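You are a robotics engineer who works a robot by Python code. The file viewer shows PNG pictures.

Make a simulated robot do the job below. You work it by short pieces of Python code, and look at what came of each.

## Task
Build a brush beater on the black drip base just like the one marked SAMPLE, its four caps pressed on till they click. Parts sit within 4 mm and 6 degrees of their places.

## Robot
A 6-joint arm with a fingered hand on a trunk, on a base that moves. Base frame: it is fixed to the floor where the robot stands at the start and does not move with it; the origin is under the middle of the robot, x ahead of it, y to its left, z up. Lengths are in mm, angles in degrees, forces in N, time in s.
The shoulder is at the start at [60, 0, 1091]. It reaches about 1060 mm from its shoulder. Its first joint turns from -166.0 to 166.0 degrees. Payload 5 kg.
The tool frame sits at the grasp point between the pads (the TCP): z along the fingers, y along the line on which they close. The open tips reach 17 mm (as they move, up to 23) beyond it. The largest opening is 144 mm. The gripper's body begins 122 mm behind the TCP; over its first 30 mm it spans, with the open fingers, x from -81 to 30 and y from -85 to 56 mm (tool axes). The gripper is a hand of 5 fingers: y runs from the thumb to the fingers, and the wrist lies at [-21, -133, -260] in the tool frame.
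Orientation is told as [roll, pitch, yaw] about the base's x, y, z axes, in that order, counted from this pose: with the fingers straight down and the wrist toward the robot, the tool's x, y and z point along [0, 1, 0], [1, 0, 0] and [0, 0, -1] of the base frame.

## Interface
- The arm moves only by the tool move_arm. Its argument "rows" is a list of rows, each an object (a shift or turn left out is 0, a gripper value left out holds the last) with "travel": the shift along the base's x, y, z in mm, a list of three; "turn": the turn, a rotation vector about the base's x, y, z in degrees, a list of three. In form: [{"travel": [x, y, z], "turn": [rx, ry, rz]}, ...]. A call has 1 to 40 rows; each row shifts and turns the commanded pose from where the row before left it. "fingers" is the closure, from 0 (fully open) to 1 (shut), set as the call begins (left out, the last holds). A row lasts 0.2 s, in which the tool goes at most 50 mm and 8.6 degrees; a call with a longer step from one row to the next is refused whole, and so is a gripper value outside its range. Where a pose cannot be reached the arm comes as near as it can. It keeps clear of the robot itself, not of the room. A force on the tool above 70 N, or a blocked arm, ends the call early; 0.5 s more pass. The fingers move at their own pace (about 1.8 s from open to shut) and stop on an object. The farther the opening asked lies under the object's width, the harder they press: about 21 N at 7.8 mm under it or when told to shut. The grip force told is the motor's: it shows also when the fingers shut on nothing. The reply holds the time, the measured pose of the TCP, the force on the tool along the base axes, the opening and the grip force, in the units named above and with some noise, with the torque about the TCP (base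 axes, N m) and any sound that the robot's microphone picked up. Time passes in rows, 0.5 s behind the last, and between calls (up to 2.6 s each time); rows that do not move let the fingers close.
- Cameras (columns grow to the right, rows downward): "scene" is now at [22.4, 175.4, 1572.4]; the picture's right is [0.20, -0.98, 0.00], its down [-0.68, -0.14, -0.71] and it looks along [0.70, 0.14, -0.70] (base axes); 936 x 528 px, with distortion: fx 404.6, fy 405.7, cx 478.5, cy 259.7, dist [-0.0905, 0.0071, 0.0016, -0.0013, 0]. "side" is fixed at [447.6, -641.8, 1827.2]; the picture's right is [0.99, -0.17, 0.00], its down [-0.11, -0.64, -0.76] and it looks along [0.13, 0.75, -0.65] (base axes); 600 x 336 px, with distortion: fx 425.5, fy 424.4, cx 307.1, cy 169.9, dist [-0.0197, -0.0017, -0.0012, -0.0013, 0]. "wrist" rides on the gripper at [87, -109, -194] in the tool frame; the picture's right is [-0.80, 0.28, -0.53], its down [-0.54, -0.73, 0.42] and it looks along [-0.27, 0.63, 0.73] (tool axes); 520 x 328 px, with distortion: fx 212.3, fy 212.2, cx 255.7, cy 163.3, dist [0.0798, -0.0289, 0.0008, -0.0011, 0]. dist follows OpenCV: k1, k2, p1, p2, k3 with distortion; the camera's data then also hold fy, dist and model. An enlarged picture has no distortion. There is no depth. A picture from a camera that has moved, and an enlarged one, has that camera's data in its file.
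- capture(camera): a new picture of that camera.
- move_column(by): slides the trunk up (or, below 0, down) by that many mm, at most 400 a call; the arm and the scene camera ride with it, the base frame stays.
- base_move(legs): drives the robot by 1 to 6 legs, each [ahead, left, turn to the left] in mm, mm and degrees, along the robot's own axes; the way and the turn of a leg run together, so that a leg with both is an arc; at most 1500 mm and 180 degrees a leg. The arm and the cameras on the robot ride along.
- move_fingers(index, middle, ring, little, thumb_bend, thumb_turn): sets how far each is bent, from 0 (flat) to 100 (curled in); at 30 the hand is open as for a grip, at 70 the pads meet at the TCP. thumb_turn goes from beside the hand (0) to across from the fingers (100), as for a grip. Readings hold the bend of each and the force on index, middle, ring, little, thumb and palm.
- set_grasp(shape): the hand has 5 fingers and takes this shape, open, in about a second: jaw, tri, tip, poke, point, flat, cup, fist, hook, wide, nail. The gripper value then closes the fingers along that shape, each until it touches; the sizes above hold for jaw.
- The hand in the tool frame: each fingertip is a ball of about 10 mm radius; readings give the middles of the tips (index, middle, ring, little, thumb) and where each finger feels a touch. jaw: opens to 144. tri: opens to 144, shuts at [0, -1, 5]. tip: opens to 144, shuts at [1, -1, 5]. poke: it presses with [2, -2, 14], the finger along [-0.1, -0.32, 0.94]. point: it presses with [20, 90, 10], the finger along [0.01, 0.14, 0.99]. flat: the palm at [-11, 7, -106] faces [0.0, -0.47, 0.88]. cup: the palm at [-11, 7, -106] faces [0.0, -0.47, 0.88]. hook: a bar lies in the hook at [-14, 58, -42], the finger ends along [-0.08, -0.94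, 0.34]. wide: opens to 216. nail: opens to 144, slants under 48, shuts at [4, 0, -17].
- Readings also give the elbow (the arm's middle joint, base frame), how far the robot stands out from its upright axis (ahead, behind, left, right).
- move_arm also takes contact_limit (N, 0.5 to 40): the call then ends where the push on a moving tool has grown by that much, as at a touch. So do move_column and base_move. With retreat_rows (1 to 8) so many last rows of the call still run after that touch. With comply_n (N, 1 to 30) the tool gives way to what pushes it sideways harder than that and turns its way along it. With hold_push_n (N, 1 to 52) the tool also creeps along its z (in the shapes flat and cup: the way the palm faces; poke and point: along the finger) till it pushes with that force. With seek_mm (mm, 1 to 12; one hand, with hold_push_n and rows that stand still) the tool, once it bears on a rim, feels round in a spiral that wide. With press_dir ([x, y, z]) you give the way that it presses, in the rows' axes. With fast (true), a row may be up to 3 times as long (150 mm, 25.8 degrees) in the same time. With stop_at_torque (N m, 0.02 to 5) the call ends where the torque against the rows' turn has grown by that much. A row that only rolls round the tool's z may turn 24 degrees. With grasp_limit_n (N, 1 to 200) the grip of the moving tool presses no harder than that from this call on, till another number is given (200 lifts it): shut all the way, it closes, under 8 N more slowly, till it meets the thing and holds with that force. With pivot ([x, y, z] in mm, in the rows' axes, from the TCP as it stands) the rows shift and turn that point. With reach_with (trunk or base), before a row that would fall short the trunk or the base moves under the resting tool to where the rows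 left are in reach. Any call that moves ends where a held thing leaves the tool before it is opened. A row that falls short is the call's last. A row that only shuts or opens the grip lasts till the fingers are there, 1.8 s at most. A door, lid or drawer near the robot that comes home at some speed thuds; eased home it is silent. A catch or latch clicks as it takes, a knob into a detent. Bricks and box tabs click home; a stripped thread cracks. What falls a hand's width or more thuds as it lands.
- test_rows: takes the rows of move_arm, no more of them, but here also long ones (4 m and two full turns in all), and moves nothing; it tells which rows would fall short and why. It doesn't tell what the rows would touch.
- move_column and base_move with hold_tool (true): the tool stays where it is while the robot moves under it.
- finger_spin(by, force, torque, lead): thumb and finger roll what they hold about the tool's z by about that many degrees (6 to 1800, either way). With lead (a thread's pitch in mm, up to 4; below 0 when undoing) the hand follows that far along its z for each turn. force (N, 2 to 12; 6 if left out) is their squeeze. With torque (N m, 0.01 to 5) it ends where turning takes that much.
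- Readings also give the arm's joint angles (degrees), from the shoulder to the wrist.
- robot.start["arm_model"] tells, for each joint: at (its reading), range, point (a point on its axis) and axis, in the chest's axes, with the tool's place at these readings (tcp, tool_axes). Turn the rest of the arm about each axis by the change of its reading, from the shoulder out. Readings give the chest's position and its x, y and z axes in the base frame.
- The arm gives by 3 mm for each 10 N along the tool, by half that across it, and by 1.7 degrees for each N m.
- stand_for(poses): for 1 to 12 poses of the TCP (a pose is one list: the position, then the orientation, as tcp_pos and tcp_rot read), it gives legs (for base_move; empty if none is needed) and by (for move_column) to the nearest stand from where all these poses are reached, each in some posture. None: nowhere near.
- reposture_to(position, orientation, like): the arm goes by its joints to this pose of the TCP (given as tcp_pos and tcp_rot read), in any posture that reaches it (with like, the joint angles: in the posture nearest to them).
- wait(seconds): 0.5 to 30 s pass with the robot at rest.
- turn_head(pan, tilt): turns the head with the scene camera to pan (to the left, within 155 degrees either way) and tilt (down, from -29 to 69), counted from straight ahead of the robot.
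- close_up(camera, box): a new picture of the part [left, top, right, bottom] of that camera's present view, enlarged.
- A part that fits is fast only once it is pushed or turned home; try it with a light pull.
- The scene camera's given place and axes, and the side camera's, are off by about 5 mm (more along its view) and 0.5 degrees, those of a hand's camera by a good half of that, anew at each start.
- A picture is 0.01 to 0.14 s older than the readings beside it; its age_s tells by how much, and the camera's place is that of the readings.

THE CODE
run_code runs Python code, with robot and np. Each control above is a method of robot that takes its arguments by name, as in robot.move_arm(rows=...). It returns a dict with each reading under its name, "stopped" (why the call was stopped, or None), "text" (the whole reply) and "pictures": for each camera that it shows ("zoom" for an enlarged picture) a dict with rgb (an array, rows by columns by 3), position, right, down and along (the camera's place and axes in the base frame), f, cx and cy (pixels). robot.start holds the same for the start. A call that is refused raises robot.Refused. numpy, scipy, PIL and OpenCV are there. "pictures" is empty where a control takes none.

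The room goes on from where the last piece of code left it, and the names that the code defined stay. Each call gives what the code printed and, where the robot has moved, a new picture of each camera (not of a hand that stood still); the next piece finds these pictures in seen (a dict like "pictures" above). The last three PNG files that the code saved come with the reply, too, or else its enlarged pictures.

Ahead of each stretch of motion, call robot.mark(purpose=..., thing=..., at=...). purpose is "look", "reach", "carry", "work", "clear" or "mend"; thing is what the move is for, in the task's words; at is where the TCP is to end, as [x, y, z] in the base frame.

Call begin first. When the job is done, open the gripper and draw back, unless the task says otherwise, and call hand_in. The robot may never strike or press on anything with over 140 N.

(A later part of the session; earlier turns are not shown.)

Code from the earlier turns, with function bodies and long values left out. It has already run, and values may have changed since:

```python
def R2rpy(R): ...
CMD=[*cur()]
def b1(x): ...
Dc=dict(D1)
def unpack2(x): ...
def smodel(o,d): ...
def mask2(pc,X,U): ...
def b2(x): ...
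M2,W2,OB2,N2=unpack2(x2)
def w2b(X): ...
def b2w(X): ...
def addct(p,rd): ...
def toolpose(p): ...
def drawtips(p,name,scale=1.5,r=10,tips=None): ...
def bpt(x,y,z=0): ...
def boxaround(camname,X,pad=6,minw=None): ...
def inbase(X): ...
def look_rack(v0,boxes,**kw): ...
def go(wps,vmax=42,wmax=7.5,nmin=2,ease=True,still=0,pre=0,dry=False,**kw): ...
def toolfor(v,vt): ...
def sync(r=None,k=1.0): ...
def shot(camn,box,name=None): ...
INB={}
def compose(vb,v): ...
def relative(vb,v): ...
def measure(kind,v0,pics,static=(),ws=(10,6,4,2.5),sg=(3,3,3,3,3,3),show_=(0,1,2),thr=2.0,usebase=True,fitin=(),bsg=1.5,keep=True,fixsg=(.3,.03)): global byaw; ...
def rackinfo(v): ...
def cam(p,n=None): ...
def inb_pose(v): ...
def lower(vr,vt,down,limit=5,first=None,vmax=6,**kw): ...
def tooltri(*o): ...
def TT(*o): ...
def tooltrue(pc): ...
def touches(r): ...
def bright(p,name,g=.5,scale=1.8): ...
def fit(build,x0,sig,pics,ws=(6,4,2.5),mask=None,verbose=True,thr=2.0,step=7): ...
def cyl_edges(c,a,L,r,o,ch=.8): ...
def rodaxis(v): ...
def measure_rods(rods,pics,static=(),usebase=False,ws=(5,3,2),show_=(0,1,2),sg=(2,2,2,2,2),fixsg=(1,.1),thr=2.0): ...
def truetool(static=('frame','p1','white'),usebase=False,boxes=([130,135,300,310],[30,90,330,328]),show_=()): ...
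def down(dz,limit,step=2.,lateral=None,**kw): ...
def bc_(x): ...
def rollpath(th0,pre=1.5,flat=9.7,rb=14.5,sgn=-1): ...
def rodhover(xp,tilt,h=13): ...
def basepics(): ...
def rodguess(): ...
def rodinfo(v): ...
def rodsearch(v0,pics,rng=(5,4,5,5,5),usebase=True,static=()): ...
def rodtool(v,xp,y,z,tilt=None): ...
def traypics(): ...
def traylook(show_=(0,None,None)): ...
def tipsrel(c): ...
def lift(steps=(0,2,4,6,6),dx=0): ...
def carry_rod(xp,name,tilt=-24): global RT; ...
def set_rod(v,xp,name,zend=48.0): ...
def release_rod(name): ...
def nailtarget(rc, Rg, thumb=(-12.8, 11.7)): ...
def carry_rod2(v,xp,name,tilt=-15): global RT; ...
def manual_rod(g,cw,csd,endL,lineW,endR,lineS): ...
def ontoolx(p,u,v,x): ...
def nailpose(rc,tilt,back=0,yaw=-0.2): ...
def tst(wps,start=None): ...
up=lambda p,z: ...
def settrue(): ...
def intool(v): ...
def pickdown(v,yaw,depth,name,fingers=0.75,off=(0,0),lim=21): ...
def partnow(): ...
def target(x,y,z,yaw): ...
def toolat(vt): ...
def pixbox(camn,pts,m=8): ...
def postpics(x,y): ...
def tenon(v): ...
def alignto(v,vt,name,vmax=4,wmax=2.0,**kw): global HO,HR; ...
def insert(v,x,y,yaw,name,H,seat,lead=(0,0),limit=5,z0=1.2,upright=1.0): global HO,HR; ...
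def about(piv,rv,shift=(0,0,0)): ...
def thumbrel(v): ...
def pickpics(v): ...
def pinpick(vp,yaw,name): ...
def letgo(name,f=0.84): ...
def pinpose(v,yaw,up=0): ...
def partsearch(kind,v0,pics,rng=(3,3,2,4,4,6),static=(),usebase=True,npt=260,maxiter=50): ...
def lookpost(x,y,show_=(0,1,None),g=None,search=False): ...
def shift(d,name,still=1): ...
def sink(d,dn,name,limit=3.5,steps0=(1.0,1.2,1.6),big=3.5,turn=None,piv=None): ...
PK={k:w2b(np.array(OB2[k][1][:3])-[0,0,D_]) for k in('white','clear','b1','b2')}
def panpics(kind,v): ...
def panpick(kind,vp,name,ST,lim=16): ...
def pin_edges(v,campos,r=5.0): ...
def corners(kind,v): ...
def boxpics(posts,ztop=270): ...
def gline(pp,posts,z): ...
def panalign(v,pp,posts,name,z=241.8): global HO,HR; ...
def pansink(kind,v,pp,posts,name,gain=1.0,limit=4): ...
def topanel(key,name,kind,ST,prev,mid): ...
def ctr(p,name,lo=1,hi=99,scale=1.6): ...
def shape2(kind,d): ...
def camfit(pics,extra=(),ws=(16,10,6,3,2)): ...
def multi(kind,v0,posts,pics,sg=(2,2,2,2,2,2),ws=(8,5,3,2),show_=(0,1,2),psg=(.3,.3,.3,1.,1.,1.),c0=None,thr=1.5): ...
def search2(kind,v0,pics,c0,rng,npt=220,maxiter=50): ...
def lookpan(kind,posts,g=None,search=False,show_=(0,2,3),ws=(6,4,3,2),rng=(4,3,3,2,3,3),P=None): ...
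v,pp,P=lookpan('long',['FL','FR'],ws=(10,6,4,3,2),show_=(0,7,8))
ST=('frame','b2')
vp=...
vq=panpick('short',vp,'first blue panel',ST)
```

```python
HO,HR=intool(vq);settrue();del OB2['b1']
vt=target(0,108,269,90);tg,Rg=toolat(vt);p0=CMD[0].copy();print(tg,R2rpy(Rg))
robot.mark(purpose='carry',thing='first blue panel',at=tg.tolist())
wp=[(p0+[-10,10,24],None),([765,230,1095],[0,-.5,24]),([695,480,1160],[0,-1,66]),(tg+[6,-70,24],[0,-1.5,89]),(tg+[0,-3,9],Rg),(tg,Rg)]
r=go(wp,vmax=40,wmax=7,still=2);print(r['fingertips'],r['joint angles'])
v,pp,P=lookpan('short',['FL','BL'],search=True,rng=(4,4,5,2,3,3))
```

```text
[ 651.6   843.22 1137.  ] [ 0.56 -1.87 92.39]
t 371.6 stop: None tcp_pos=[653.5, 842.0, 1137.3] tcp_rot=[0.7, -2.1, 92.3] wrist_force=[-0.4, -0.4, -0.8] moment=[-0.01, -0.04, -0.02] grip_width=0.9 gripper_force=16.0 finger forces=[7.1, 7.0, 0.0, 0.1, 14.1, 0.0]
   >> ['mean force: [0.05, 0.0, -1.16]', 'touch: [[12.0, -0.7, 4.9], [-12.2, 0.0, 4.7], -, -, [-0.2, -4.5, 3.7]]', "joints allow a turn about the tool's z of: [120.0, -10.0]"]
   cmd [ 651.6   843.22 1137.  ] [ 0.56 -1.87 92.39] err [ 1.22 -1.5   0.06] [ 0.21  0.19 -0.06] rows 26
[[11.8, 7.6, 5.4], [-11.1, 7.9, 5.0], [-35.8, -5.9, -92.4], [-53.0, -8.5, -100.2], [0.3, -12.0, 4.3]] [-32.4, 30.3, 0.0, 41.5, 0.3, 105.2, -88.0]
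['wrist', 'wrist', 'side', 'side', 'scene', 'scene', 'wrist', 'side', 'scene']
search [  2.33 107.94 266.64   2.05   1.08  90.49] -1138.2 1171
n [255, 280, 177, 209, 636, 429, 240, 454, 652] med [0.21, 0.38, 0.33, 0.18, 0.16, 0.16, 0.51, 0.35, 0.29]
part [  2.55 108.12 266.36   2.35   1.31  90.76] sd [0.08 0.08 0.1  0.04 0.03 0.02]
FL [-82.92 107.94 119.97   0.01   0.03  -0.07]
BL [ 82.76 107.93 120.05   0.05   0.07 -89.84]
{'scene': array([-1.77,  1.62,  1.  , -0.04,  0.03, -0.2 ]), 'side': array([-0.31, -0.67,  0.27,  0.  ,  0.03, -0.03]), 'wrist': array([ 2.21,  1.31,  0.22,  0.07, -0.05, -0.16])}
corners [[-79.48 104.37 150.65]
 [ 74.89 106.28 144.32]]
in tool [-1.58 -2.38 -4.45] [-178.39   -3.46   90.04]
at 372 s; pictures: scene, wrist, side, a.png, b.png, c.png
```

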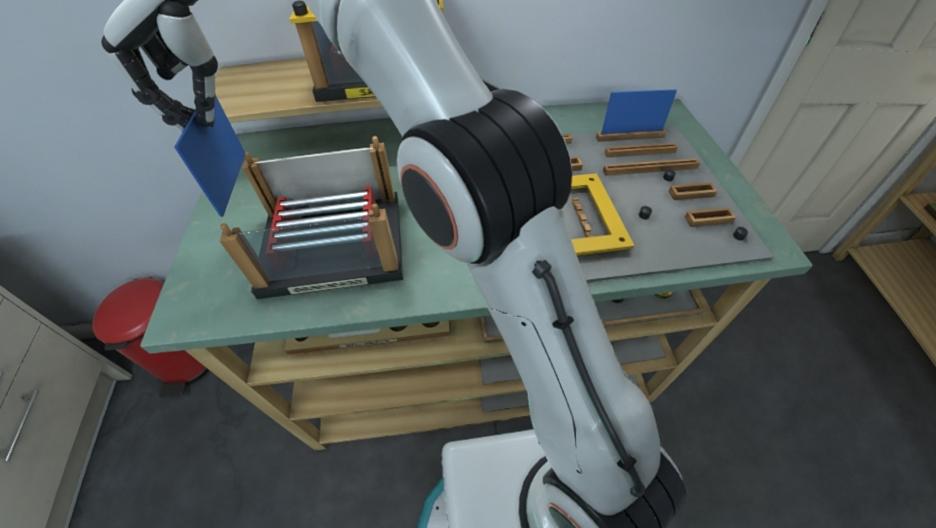

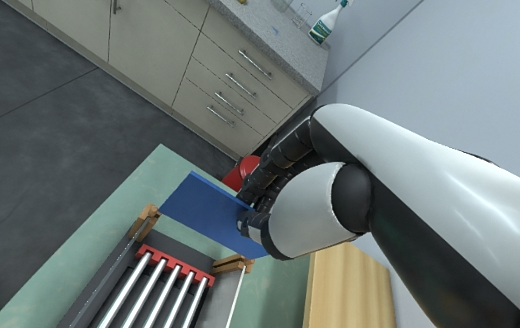

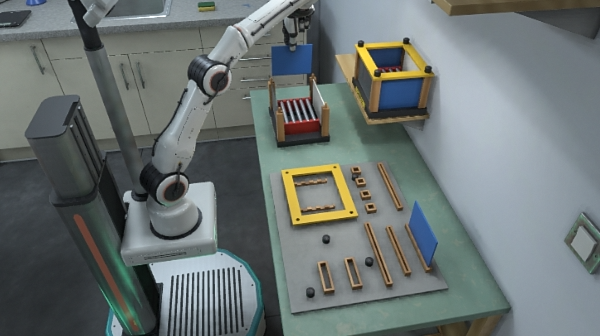

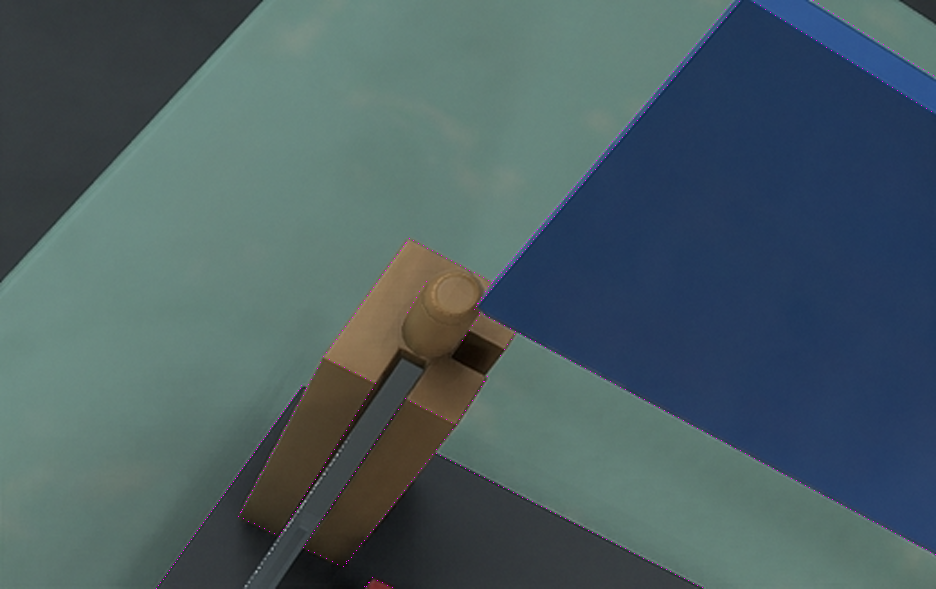

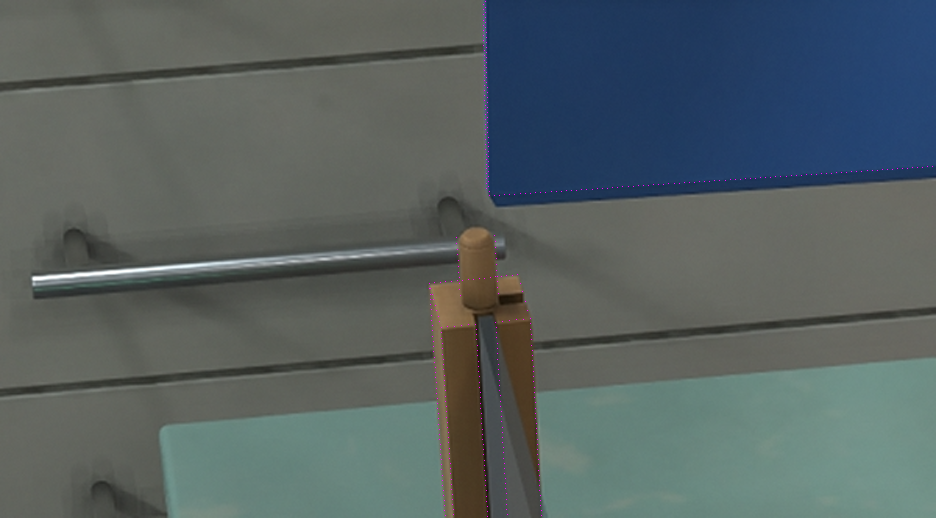

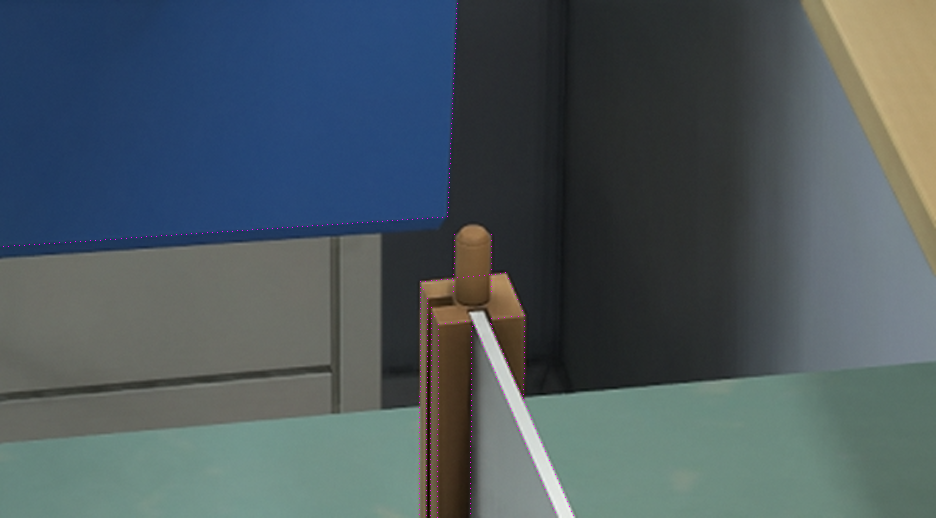

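```python
def panalign(v,pp,posts,name,z=241.8,up=0,**kw):
    global HO,HR
    HO,HR=intool(v);settrue();zz=relative(OB2['base'][1],v)[2]
    w1=toolat(gline(pp,posts,zz-3+up));w2=toolat(gline(pp,posts,z))
    robot.mark(purpose='carry',thing=name,at=w2[0].tolist())
    r=go([w1,w2],vmax=4.8,wmax=1.5,ease=False,still=1,contact_limit=3,**kw);print(r['fingertips'][0],r['fingertips'][4]);return r
print(relative(OB2['base'][1],gline(pp,['FL','BL'],242)))
r=panalign(v,pp,['FL','BL'],'first blue panel',z=243.5,up=2,grasp_limit_n=200)
v,pp,P=lookpan('short',['FL','BL'],search=True,rng=(2.5,2.5,3,1.5,1.5,1.5))
```

```text
[ -0.08 107.94 242.     0.     0.    90.  ]
t 373.5 stop: None tcp_pos=[650.6, 841.3, 1113.9] tcp_rot=[-1.7, -3.4, 91.6] wrist_force=[-0.9, -1.7, -0.2] moment=[-0.01, 0.01, 0.03] grip_width=0.9 gripper_force=20.9 finger forces=[9.2, 9.6, 0.0, 0.0, 18.8, 0.0]
   >> ['touch: [[12.7, -0.1, 4.5], [-11.8, 0.1, 5.2], -, -, [-0.3, -4.5, 3.9]]', "joints allow a turn about the tool's z of: [130.0, -20.0]"]
   cmd [ 650.92  842.58 1114.42] [-1.62 -3.46 91.55] err [-0.13 -0.97 -0.54] [-0.13 -0.14  0.05] rows 8
[11.8, 7.6, 5.4] [-0.4, -12.5, 2.9]
['wrist', 'wrist', 'side', 'side', 'scene', 'scene', 'wrist', 'side', 'scene']
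search [ -0.66 107.94 243.24  -0.46   0.02  89.8 ] -1274.2 1296
n [274, 263, 187, 206, 681, 417, 253, 462, 724] med [0.31, 0.32, 0.31, 0.17, 0.21, 0.19, 0.49, 0.33, 0.33]
part [ -0.38 107.86 243.02  -0.23  -0.09  89.89] sd [0.07 0.08 0.07 0.03 0.03 0.02]
FL [-82.94 107.94 120.01   0.08  -0.05  -0.03]
BL [ 82.7  107.95 120.13   0.07   0.04 -89.88]
{'scene': array([-1.95,  1.56,  0.88, -0.03,  0.01, -0.21]), 'side': array([-0.42, -0.62,  0.27,  0.  ,  0.01, -0.02]), 'wrist': array([ 1.55,  0.79, -0.08,  0.07,  0.13, -0.12])}
corners [[-77.16 108.19 123.71]
 [ 77.35 107.9  124.33]]
in tool [-1.34 -2.59 -4.72] [-178.56   -3.25   90.08]
at 374 s; pictures: scene, wrist, side, a.png, b.png, c.png
```

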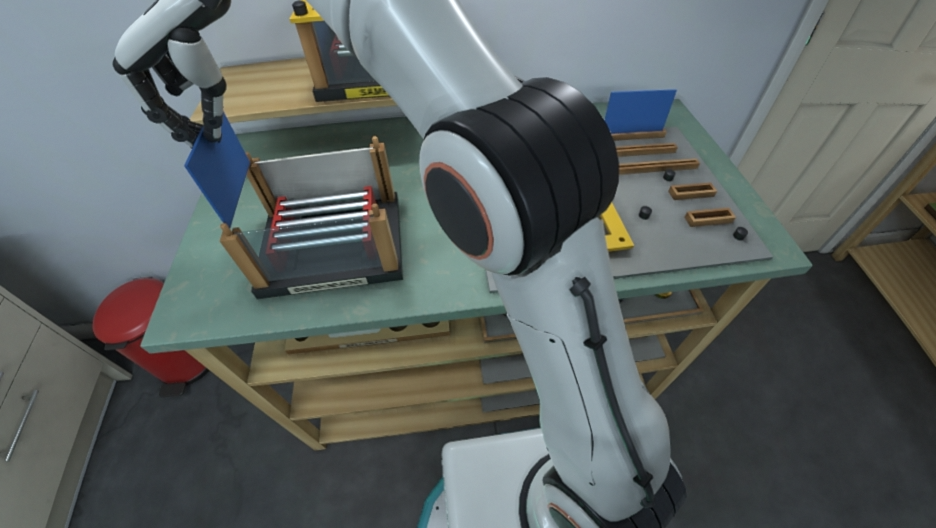

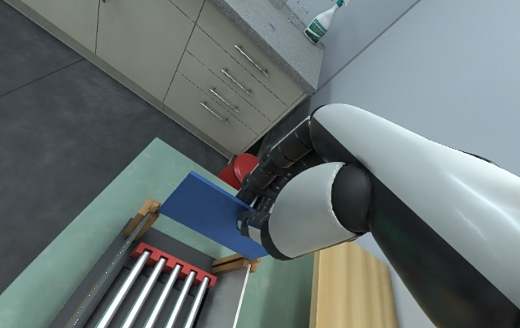

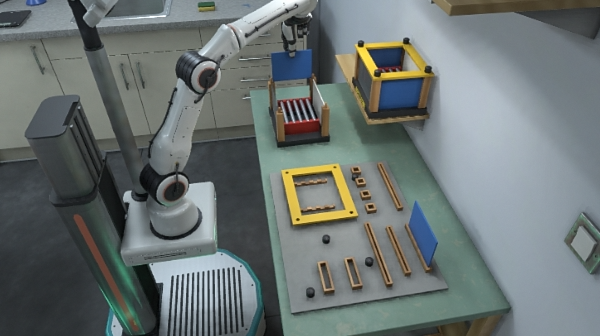

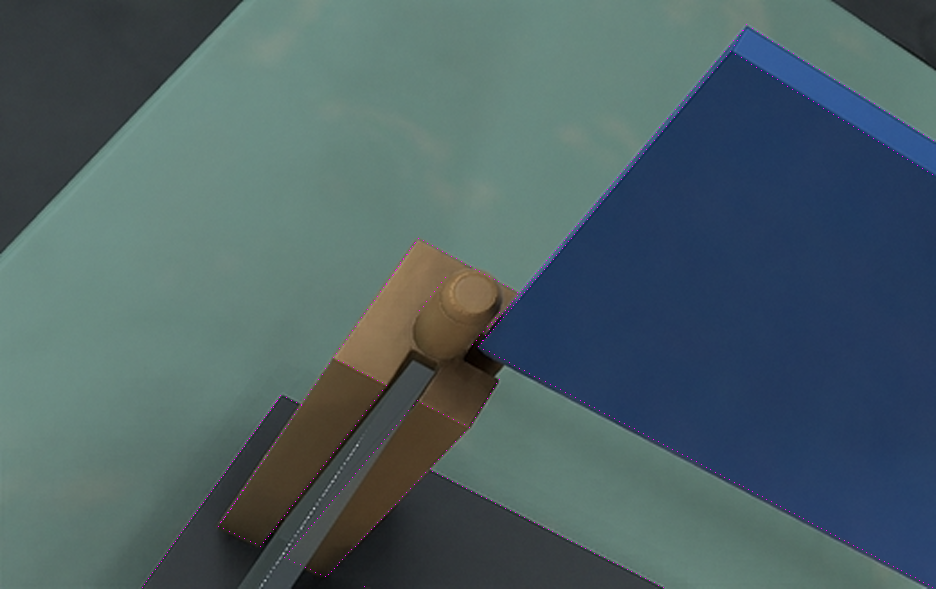

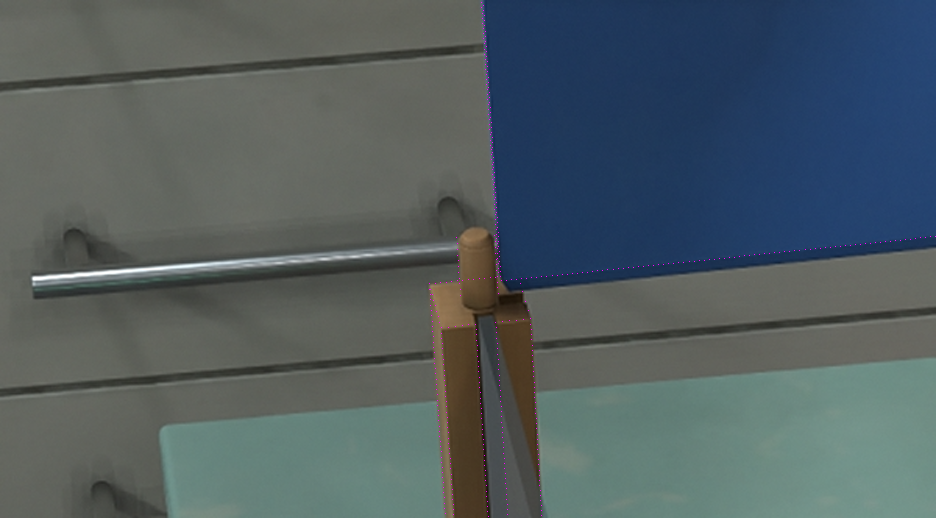

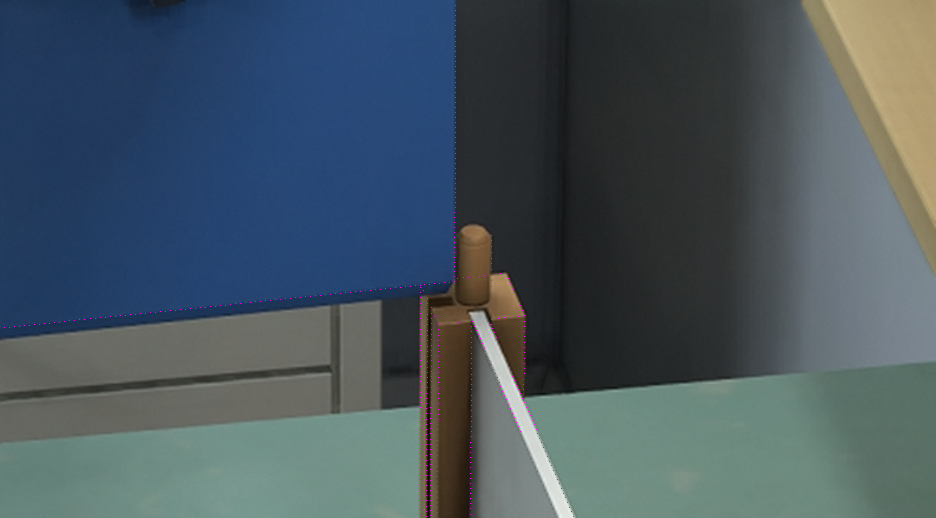

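```python
r=pansink('short',v,pp,['FL','BL'],'first blue panel',gain=.9)
v,pp,P=lookpan('short',['FL','BL'],ws=(10,6,4,3,2),show_=(0,7,None))
```

```text
shift [-0.2  -0.09  0.  ] turn 0.10915004073547152
t 380.0 stop: None tcp_pos=[651.0, 841.3, 990.8] tcp_rot=[-1.7, -3.4, 91.6] wrist_force=[1.7, 0.1, 2.0] moment=[-0.01, -0.03, 0.03] grip_width=0.3 gripper_force=20.6 finger forces=[9.6, 9.2, 0.0, 0.1, 19.0, 0.0]
   >> ['touch: [[11.2, 0.1, 5.1], [-13.2, 0.2, 4.9], -, -, [-0.4, -3.4, 3.9]]', "joints allow a turn about the tool's z of: [160.0, -50.0]"]
sank 122.90233211476868 of 124.62096065127722 [11.8, 7.6, 5.4] [-0.2, -12.0, 4.6]
['wrist', 'wrist', 'side', 'side', 'scene', 'scene', 'wrist', 'side', 'scene']
n [158, 18, 142, 145, 477, 54, 250, 393, 501] med [0.24, 0.25, 0.27, 0.22, 0.3, 0.54, 0.3, 0.36, 0.31]
part [ -0.33 108.63 118.76  -0.07   1.74  89.65] sd [2.   0.2  0.23 0.15 0.17 0.17]
FL [-82.94 108.1  120.12   0.01  -0.02  -0.27]
BL [ 82.91 108.24 120.03  -0.01  -0.06 -90.06]
{'scene': array([ 0.64,  1.02,  0.25, -0.03,  0.08, -0.07]), 'side': array([ 0.51,  1.03, -1.01,  0.01,  0.02, -0.01]), 'wrist': array([ 2.52,  1.39,  0.2 , -0.16,  0.14,  0.1 ])}
corners [[-77.46 105.48  -0.28]
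 [ 77.05 104.54  -0.1 ]]
in tool [-1.92 -1.84 -3.72] [-178.45   -5.06   90.43]
at 380 s; pictures: scene, wrist, side, a.png, b.png
```

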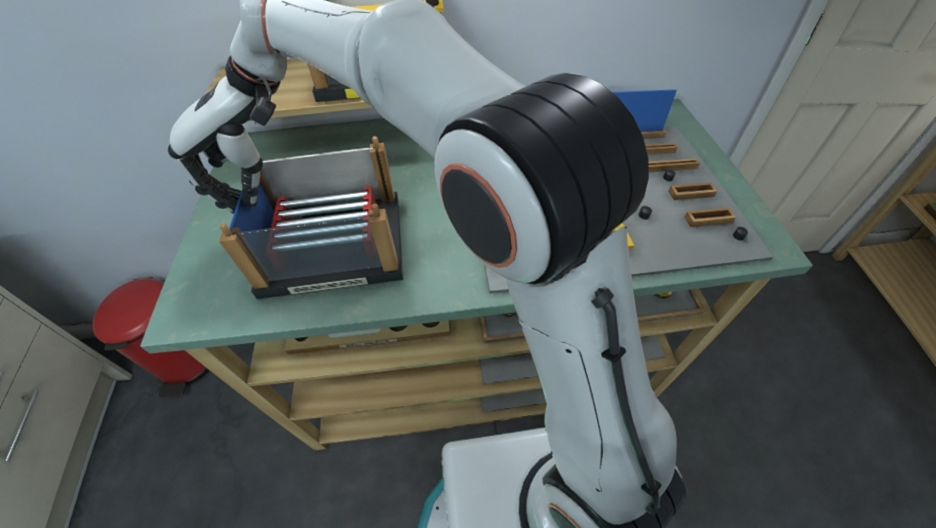

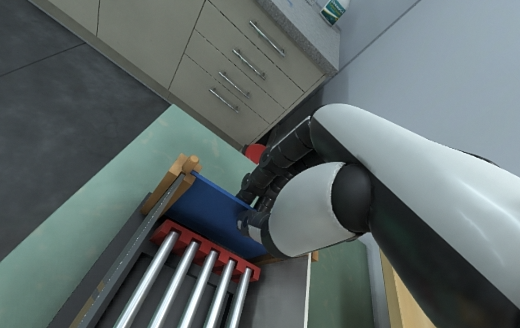

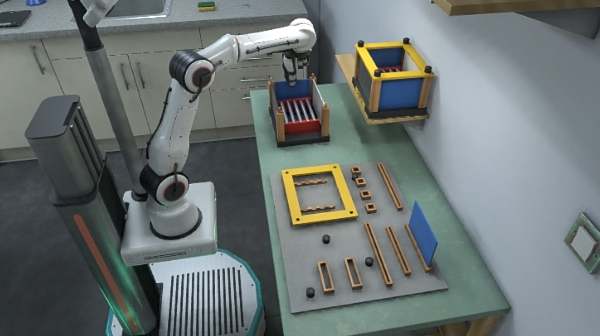

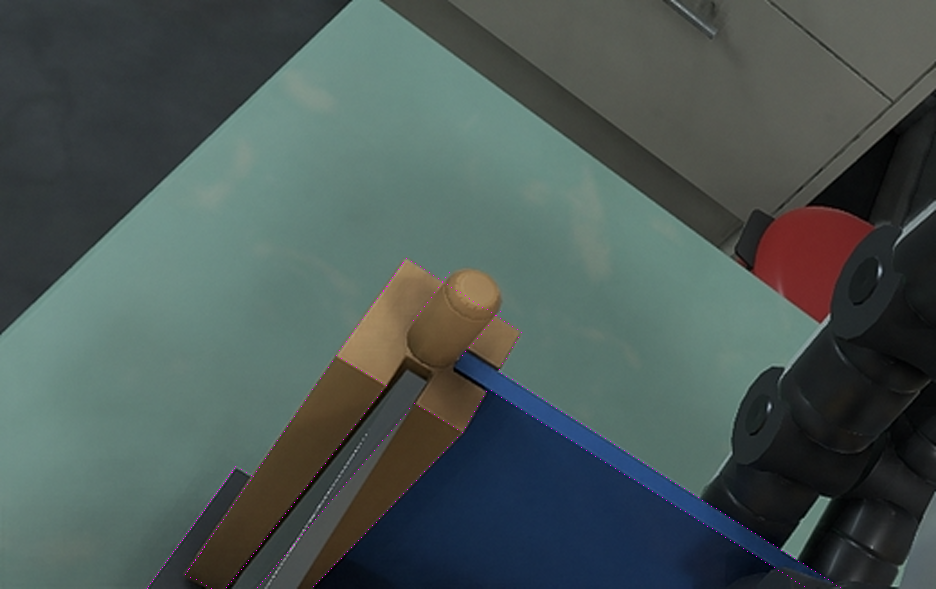

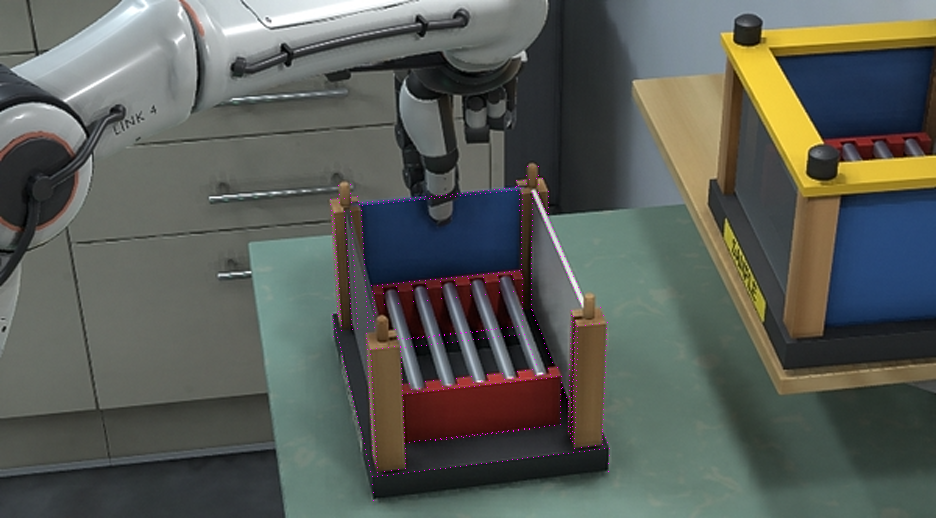

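```python
print(Dc)
from PIL import Image
for c in ['scene','side','wrist']:
    p=robot.capture(camera=c)['pictures'][c];Image.fromarray(p['rgb']).resize((p['rgb'].shape[1]*(1 if c=='scene' else 2),p['rgb'].shape[0]*(1 if c=='scene' else 2))).save(f'{c}.png')
```

```text
{'bw': np.float64(199.6681627334075), 'bl': np.float64(249.75134314176648), 'bh': np.float64(23.999999125588218), 'sx': np.float64(82.84900386021053), 'sy': np.float64(107.96578627032667), 'sw': np.float64(16.62112371122809), 'sly': np.float64(78.00728792276324), 'sll': np.float64(80.55834440704253), 'slw': np.float64(14.722765092869611), 'ww': np.float64(131.84523505463602), 'wl': np.float64(116.15719690798889), 'fw': np.float64(199.449150890433), 'fl': np.float64(249.6299036396086), 'fh': np.float64(7.678252778914606), 'fiw': np.float64(137.8155304107867), 'fil': np.float64(188.01293520723726), 'fhole': np.float64(5.701461842408523), 'pw': np.float64(23.66158043470285), 'ph': np.float64(119.72166280549152), 'gw': np.float64(5.306683649772338), 'gd': 7, 'tw': np.float64(15.77217024440966), 'tl': np.float64(16.127340337888068), 'rl': np.float64(133.5589010852477), 'rt': np.float64(13.830920889396594), 'rh': 49.7, 'rtl': 79, 'rth': 16, 'pk': np.float64(13.054638509964432), 'pkd': np.float64(8.878223289711446), 'pkh': np.float64(12.144956585535038), 'pitch': np.float64(25.972938465405498), 'Ll': np.float64(204.4660727402342), 'Sl': np.float64(154.51096952510784), 'pt': np.float64(4.26612043450571), 'pH': 119}
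at 380 s; pictures: scene.png, side.png, wrist.png
```

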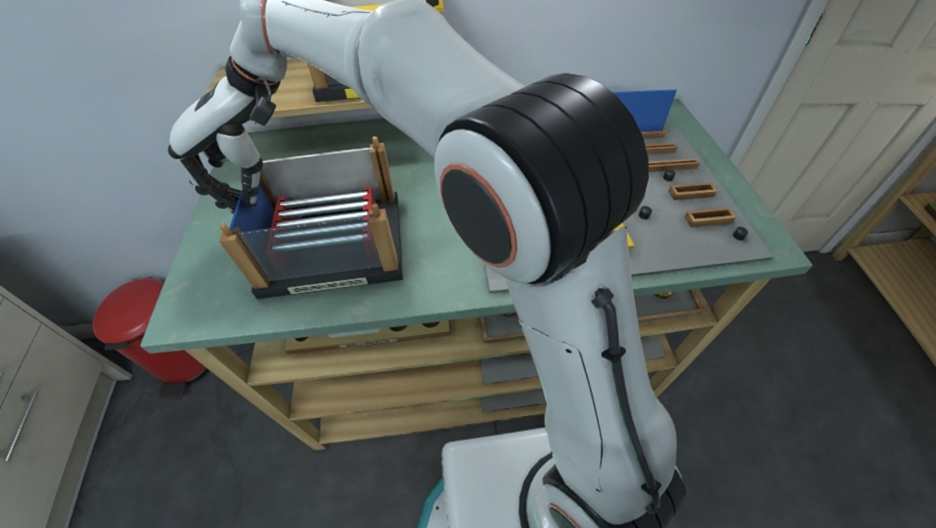

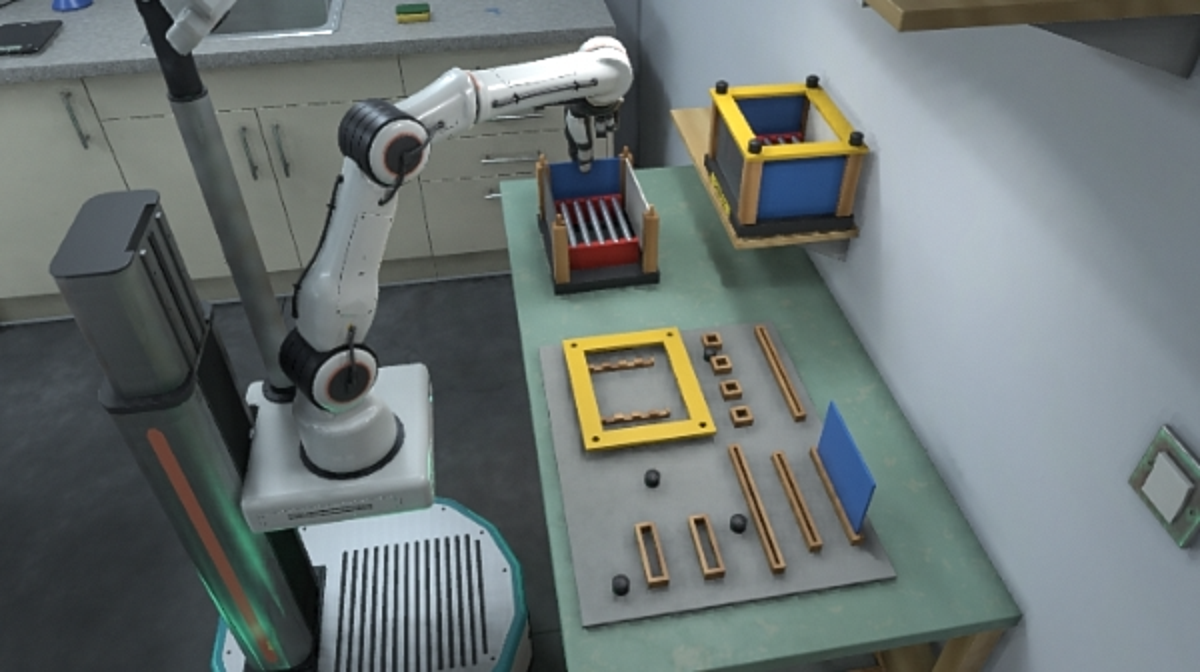

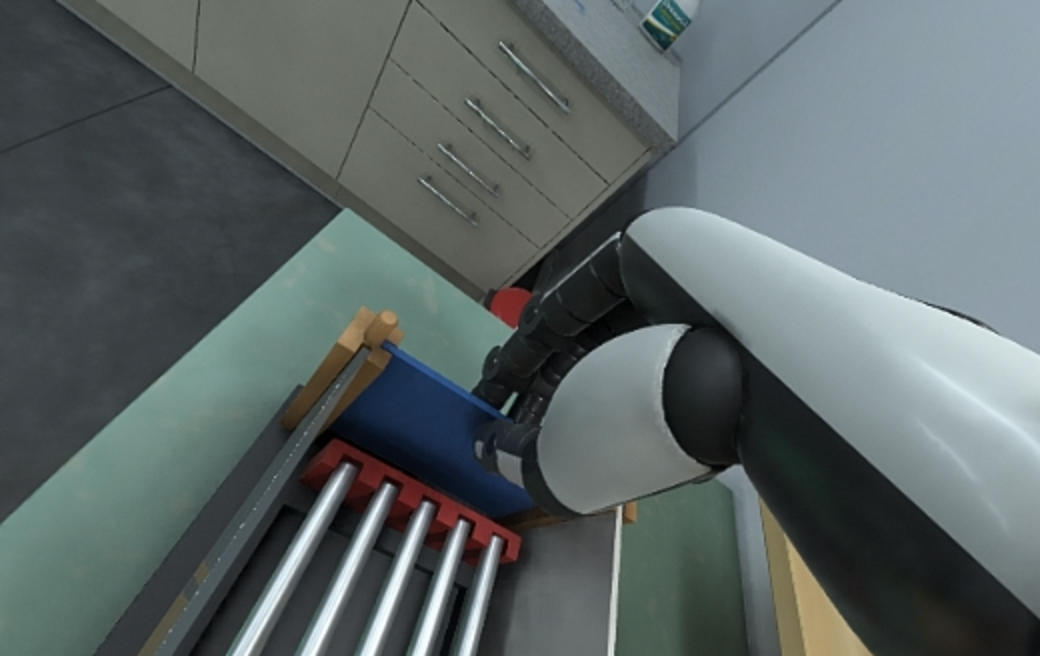

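```python
INB['left']=('short',[0,108,119.1,0,0,90])
mid=lambda p0,tg:[(p0+[0,-20,72],None),([690,560,1065],[0,-1,55]),([830,230,1045],[0,0,10])]
p0=CMD[0].copy();tg=PK['b2']+[0,0,40]
go([(p0+[0,0,30],None)]+mid(p0,tg)+[(tg+[-3,14,16],[0,0,0]),(tg,[0,0,-.1])],vmax=44,still=1,dry=True)
ST=('frame',)
vp=topanel('b2','second blue panel','short',ST,'first blue panel',mid)
```

```text
24 every row is in reach
fingertips at the last pose, as now bent (base frame): [[901.0, 73.0, 996.0], [902.0, 48.0, 996.0], [888.0, 25.0, 1094.0], [886.0, 8.0, 1101.0], [882.0, 61.0, 997.0]]
t 381.5 stop: None tcp_pos=[649.9, 842.0, 989.6] tcp_rot=[-1.7, -3.4, 91.6] wrist_force=[-0.6, -0.8, 0.1] moment=[0.01, -0.03, -0.01] grip_width=25.6 gripper_force=0.1 finger forces=[0.0, 0.0, 0.1, 0.0, 0.1, 0.1]
   >> ['mean force: [0.13, 0.08, 0.96]', "joints allow a turn about the tool's z of: [160.0, -50.0]"]
[11.9, 22.2, 4.9] [0.9, -23.3, 5.1]
t 387.3 stop: None tcp_pos=[894.0, 62.1, 1000.2] tcp_rot=[-0.1, 0.1, 0.0] wrist_force=[-0.5, 0.9, -0.1] moment=[0.0, -0.02, 0.05] grip_width=25.7 gripper_force=0.1 finger forces=[0.0, 0.1, 0.0, 0.0, 0.0, 0.0]
   >> ["joints allow a turn about the tool's z of: [80.0, -10.0]"]
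   cmd [ 894.78   61.85 1000.91] [ 0.   0.  -0.1] err [-0.85  0.27 -0.49] [-0.13  0.06  0.11] rows 24
[11.9, 22.2, 4.9] [30.7, 40.8, 0.0, 43.8, -1.2, 75.0, -55.4]
n [52, 107, 101] med [0.12, 0.21, 0.27]
pose [890.91  62.35 976.63   0.04   0.31  -0.16] sd [0.33 0.35 0.44 0.12 0.18 0.16] base moved [0. 0. 0.]
{'scene': array([-0.23, -0.16, -0.2 ,  0.01,  0.01, -0.  ]), 'side': array([-0.47,  0.28, -0.65,  0.02,  0.07, -0.08]), 'wrist': array([-1.16, -1.04, -3.05, -0.08,  0.02,  0.02])}
[887.55  62.81 997.58] [ 889.4    62.38 1000.67] [-0.25  0.03  0.02]
at 387 s; pictures: scene, wrist, side, a.png, b.png
```

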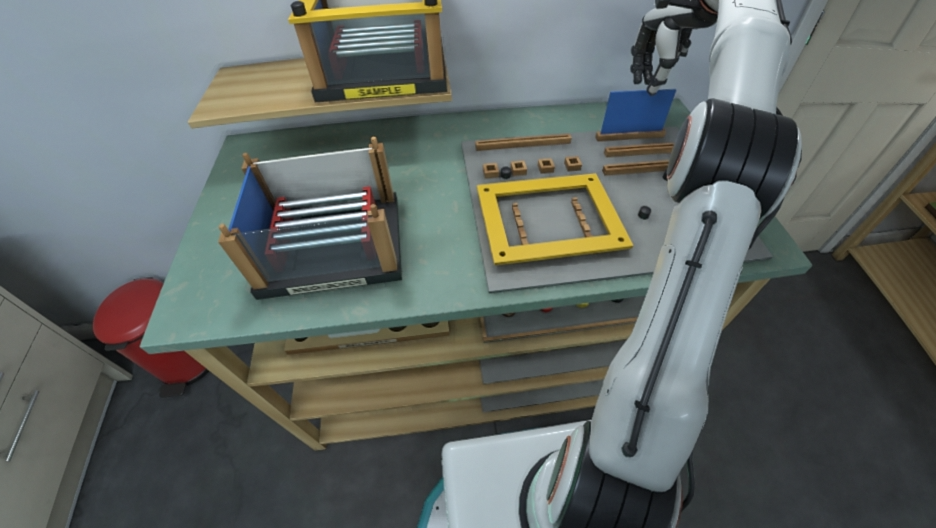

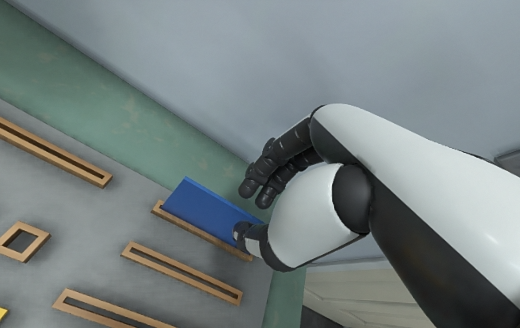

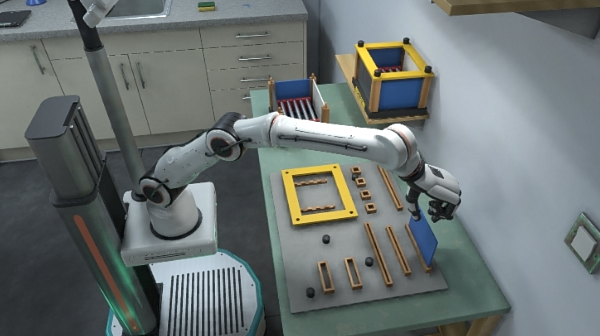

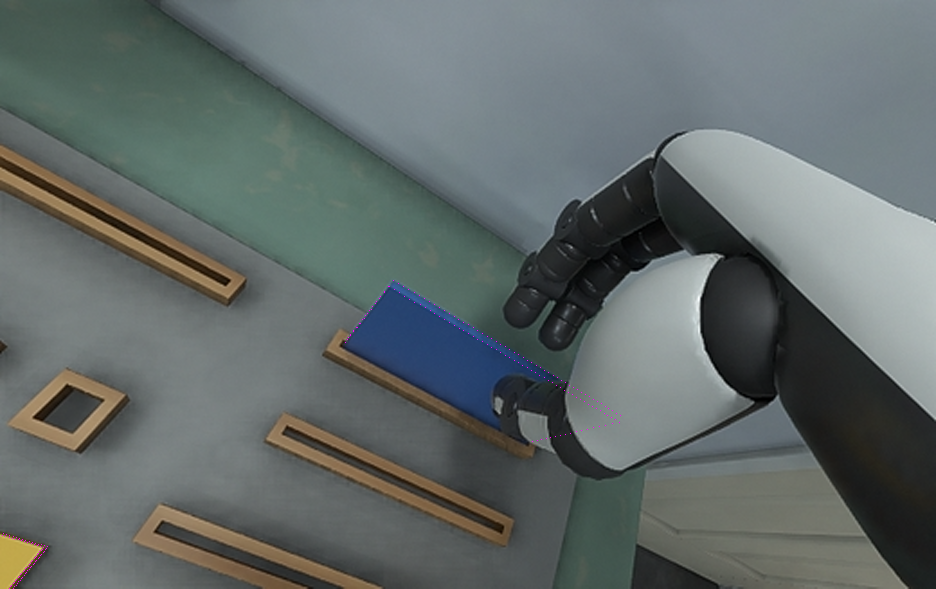

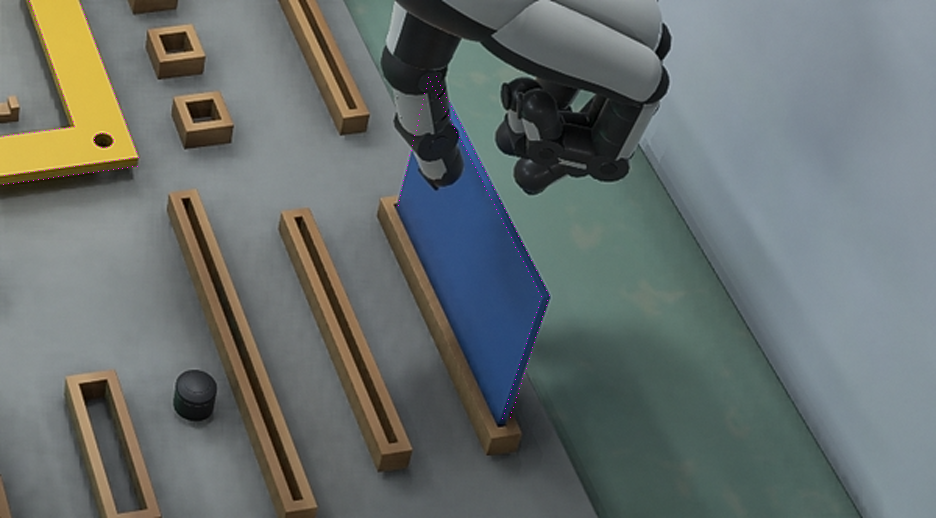

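```python
vp2=vp.copy();vp2[0]-=1.4;vp2[2]=976.2
vq=panpick('short',vp2,'second blue panel',ST,lim=200)
```

```text
t 389.5 stop: None tcp_pos=[895.5, 61.4, 963.6] tcp_rot=[0.3, 0.0, 0.1] wrist_force=[-0.7, 0.0, -0.6] moment=[-0.01, -0.04, 0.0] grip_width=25.7 gripper_force=0.0 finger forces=[0.0, 0.0, 0.0, 0.0, 0.0, 0.0]
   >> ["joints allow a turn about the tool's z of: [90.0, -20.0]"]
   cmd [894.63  61.9  961.29] [ 0.    0.   -0.16] err [ 1.46 -0.8   2.6 ] [ 0.26 -0.    0.23] rows 7
[[11.9, 22.2, 4.9], [-13.1, 22.0, 4.7], [-35.6, -10.6, -78.2], [-51.5, -11.8, -87.5], [0.9, -23.3, 5.1]]
t 391.0 stop: None tcp_pos=[895.5, 61.2, 963.6] tcp_rot=[0.3, 0.0, 0.1] wrist_force=[-0.1, 0.6, 0.3] moment=[0.0, 0.02, -0.03] grip_width=2.4 gripper_force=19.0 finger forces=[0.8, 1.2, 0.1, 0.0, 2.0, 0.0]
   >> ['mean force: [-0.13, -0.1, 0.14]', 'touch: [[12.3, -0.6, 6.0], [-12.8, -1.7, 6.6], -, -, [-0.2, -3.8, 4.9]]', "joints allow a turn about the tool's z of: [90.0, -20.0]"]
[[12.2, 8.0, 5.2], [-13.6, 8.4, 4.3], [-35.6, -10.6, -78.2], [-51.5, -11.8, -87.5], [0.2, -14.4, 4.3]]
t 392.4 stop: None tcp_pos=[896.8, 60.6, 991.4] tcp_rot=[0.3, 0.0, 0.0] wrist_force=[-1.3, -1.0, -0.4] moment=[-0.05, 0.0, 0.0] grip_width=0.1 gripper_force=20.8 finger forces=[8.8, 11.2, 0.0, 0.0, 20.0, 0.1]
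   >> ['touch: [[12.1, 0.8, 5.2], [-10.6, -1.6, 6.4], -, -, [-0.5, -3.6, 3.3]]', "joints allow a turn about the tool's z of: [80.0, -10.0]"]
[[12.2, 8.0, 5.2], [-12.5, 6.6, 5.6], [-35.8, -6.4, -93.1], [-52.1, -7.6, -99.3], [0.8, -12.1, 4.1]]
search [ 888.7    62.92 1003.16    1.57    3.43   -3.15] -646.7 740
n [65, 125, 133] med [0.27, 0.14, 0.18]
pose [ 888.     61.86 1003.6     1.28    4.2    -3.64] sd [0.55 0.54 0.93 0.15 0.15 0.25] base moved [ 0. -0. -0.]
{'scene': array([ 0.34, -0.64, -0.59, -0.04, -0.  , -0.04]), 'side': array([ 0.09, -0.1 ,  0.1 , -0.01,  0.01,  0.02]), 'wrist': array([-1.68, -0.44, -1.3 ,  0.02,  0.1 , -0.06])}
[  0.25  -1.86 -13.21] [-178.93   -4.11   93.58]
at 392 s; pictures: scene, wrist, side, a.png, b.png, c.png
```

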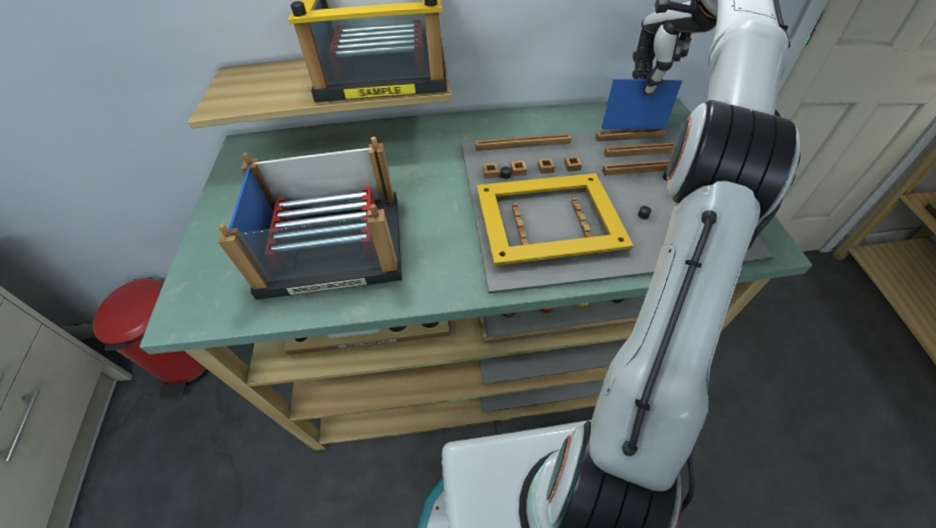

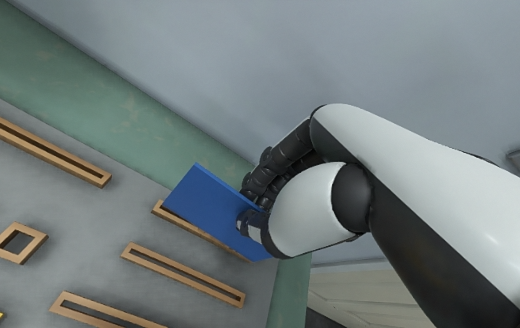

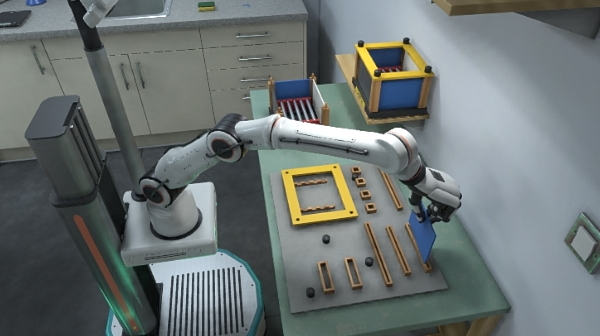

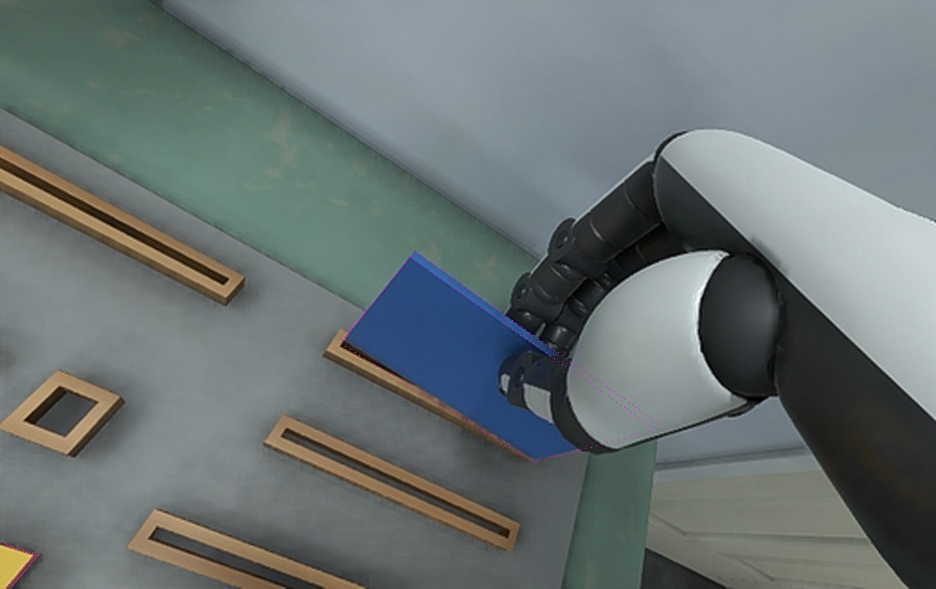

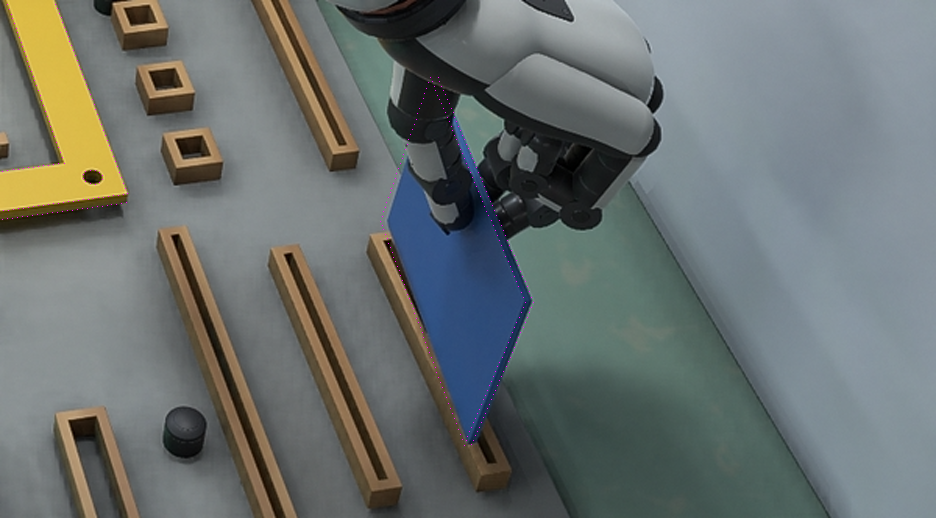

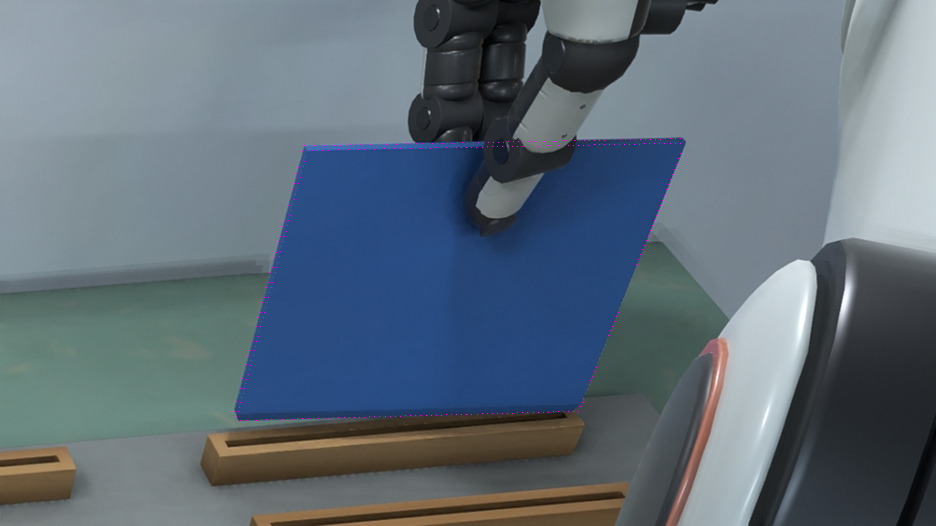

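```python
HO,HR=intool(vq);settrue();del OB2['b2']
posts=['FR','BR'];name='second blue panel'
tg,Rg=toolat(target(0,-108,269,90));print(tg,R2rpy(Rg))
p0=CMD[0].copy()
robot.mark(purpose='carry',thing=name,at=tg.tolist())
r=go([(p0+[-6,8,40],None),([820,230,1100],[0,-2,25]),([700,490,1145],[-1,-3.5,76]),(tg+[3,-22,8],Rg),(tg,Rg)],vmax=40,still=1);print(r['fingertips'],r['joint angles'])
v,pp,P=lookpan('short',posts,search=True,rng=(4,4,5,2,3,3))
```

```text
[ 658.18  626.93 1131.22] [-1.33 -4.04 95.08]
t 397.5 stop: None tcp_pos=[659.4, 626.5, 1131.5] tcp_rot=[-1.3, -4.1, 95.1] wrist_force=[-0.4, 0.6, -1.2] moment=[-0.01, 0.04, -0.01] grip_width=0.1 gripper_force=21.3 finger forces=[8.3, 11.5, 0.0, 0.1, 19.9, 0.0]
   >> ['touch: [[13.2, 2.8, 4.9], [-13.7, -2.4, 4.3], -, -, [-0.5, -4.3, 4.1]]', "joints allow a turn about the tool's z of: [170.0, -30.0]"]
   cmd [ 658.18  626.93 1131.22] [-1.33 -4.04 95.08] err [ 1.6  -0.84  0.28] [ 0.03 -0.01  0.04] rows 20
[[12.5, 9.1, 4.8], [-14.3, 4.5, 5.1], [-35.7, -6.0, -93.3], [-52.6, -8.1, -101.6], [0.0, -12.8, 3.7]] [-10.6, 12.0, 0.0, 68.8, 4.0, 112.4, -117.2]
['wrist', 'wrist', 'side', 'side', 'scene', 'scene', 'wrist', 'side', 'scene']
search [   1.91 -108.5   268.81   -1.98   -0.82   87.06] -1094.0 1334
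n [293, 273, 447, 323, 593, 324, 243, 496, 691] med [0.34, 0.25, 0.35, 0.32, 0.27, 0.3, 0.49, 0.34, 0.33]
part [   2.08 -108.48  268.36   -1.92   -0.72   86.93] sd [0.09 0.07 0.08 0.06 0.03 0.02]
FR [ -82.93 -108.02  120.16    0.07    0.06   89.98]
BR [  82.97 -108.    119.78    0.09    0.01  178.93]
{'scene': array([ 1.43,  1.81, -0.07, -0.07,  0.08, -0.09]), 'side': array([ 1.98,  2.18, -1.25, -0.  ,  0.03,  0.04]), 'wrist': array([ 0.85,  3.14,  0.51, -0.02,  0.1 , -0.04])}
corners [[ -70.95 -103.02  146.84]
 [  83.25 -111.37  152.02]]
in tool [ -0.51  -4.1  -12.13] [178.89  -3.41  96.69]
at 398 s; pictures: scene, wrist, side, a.png, b.png, c.png
```

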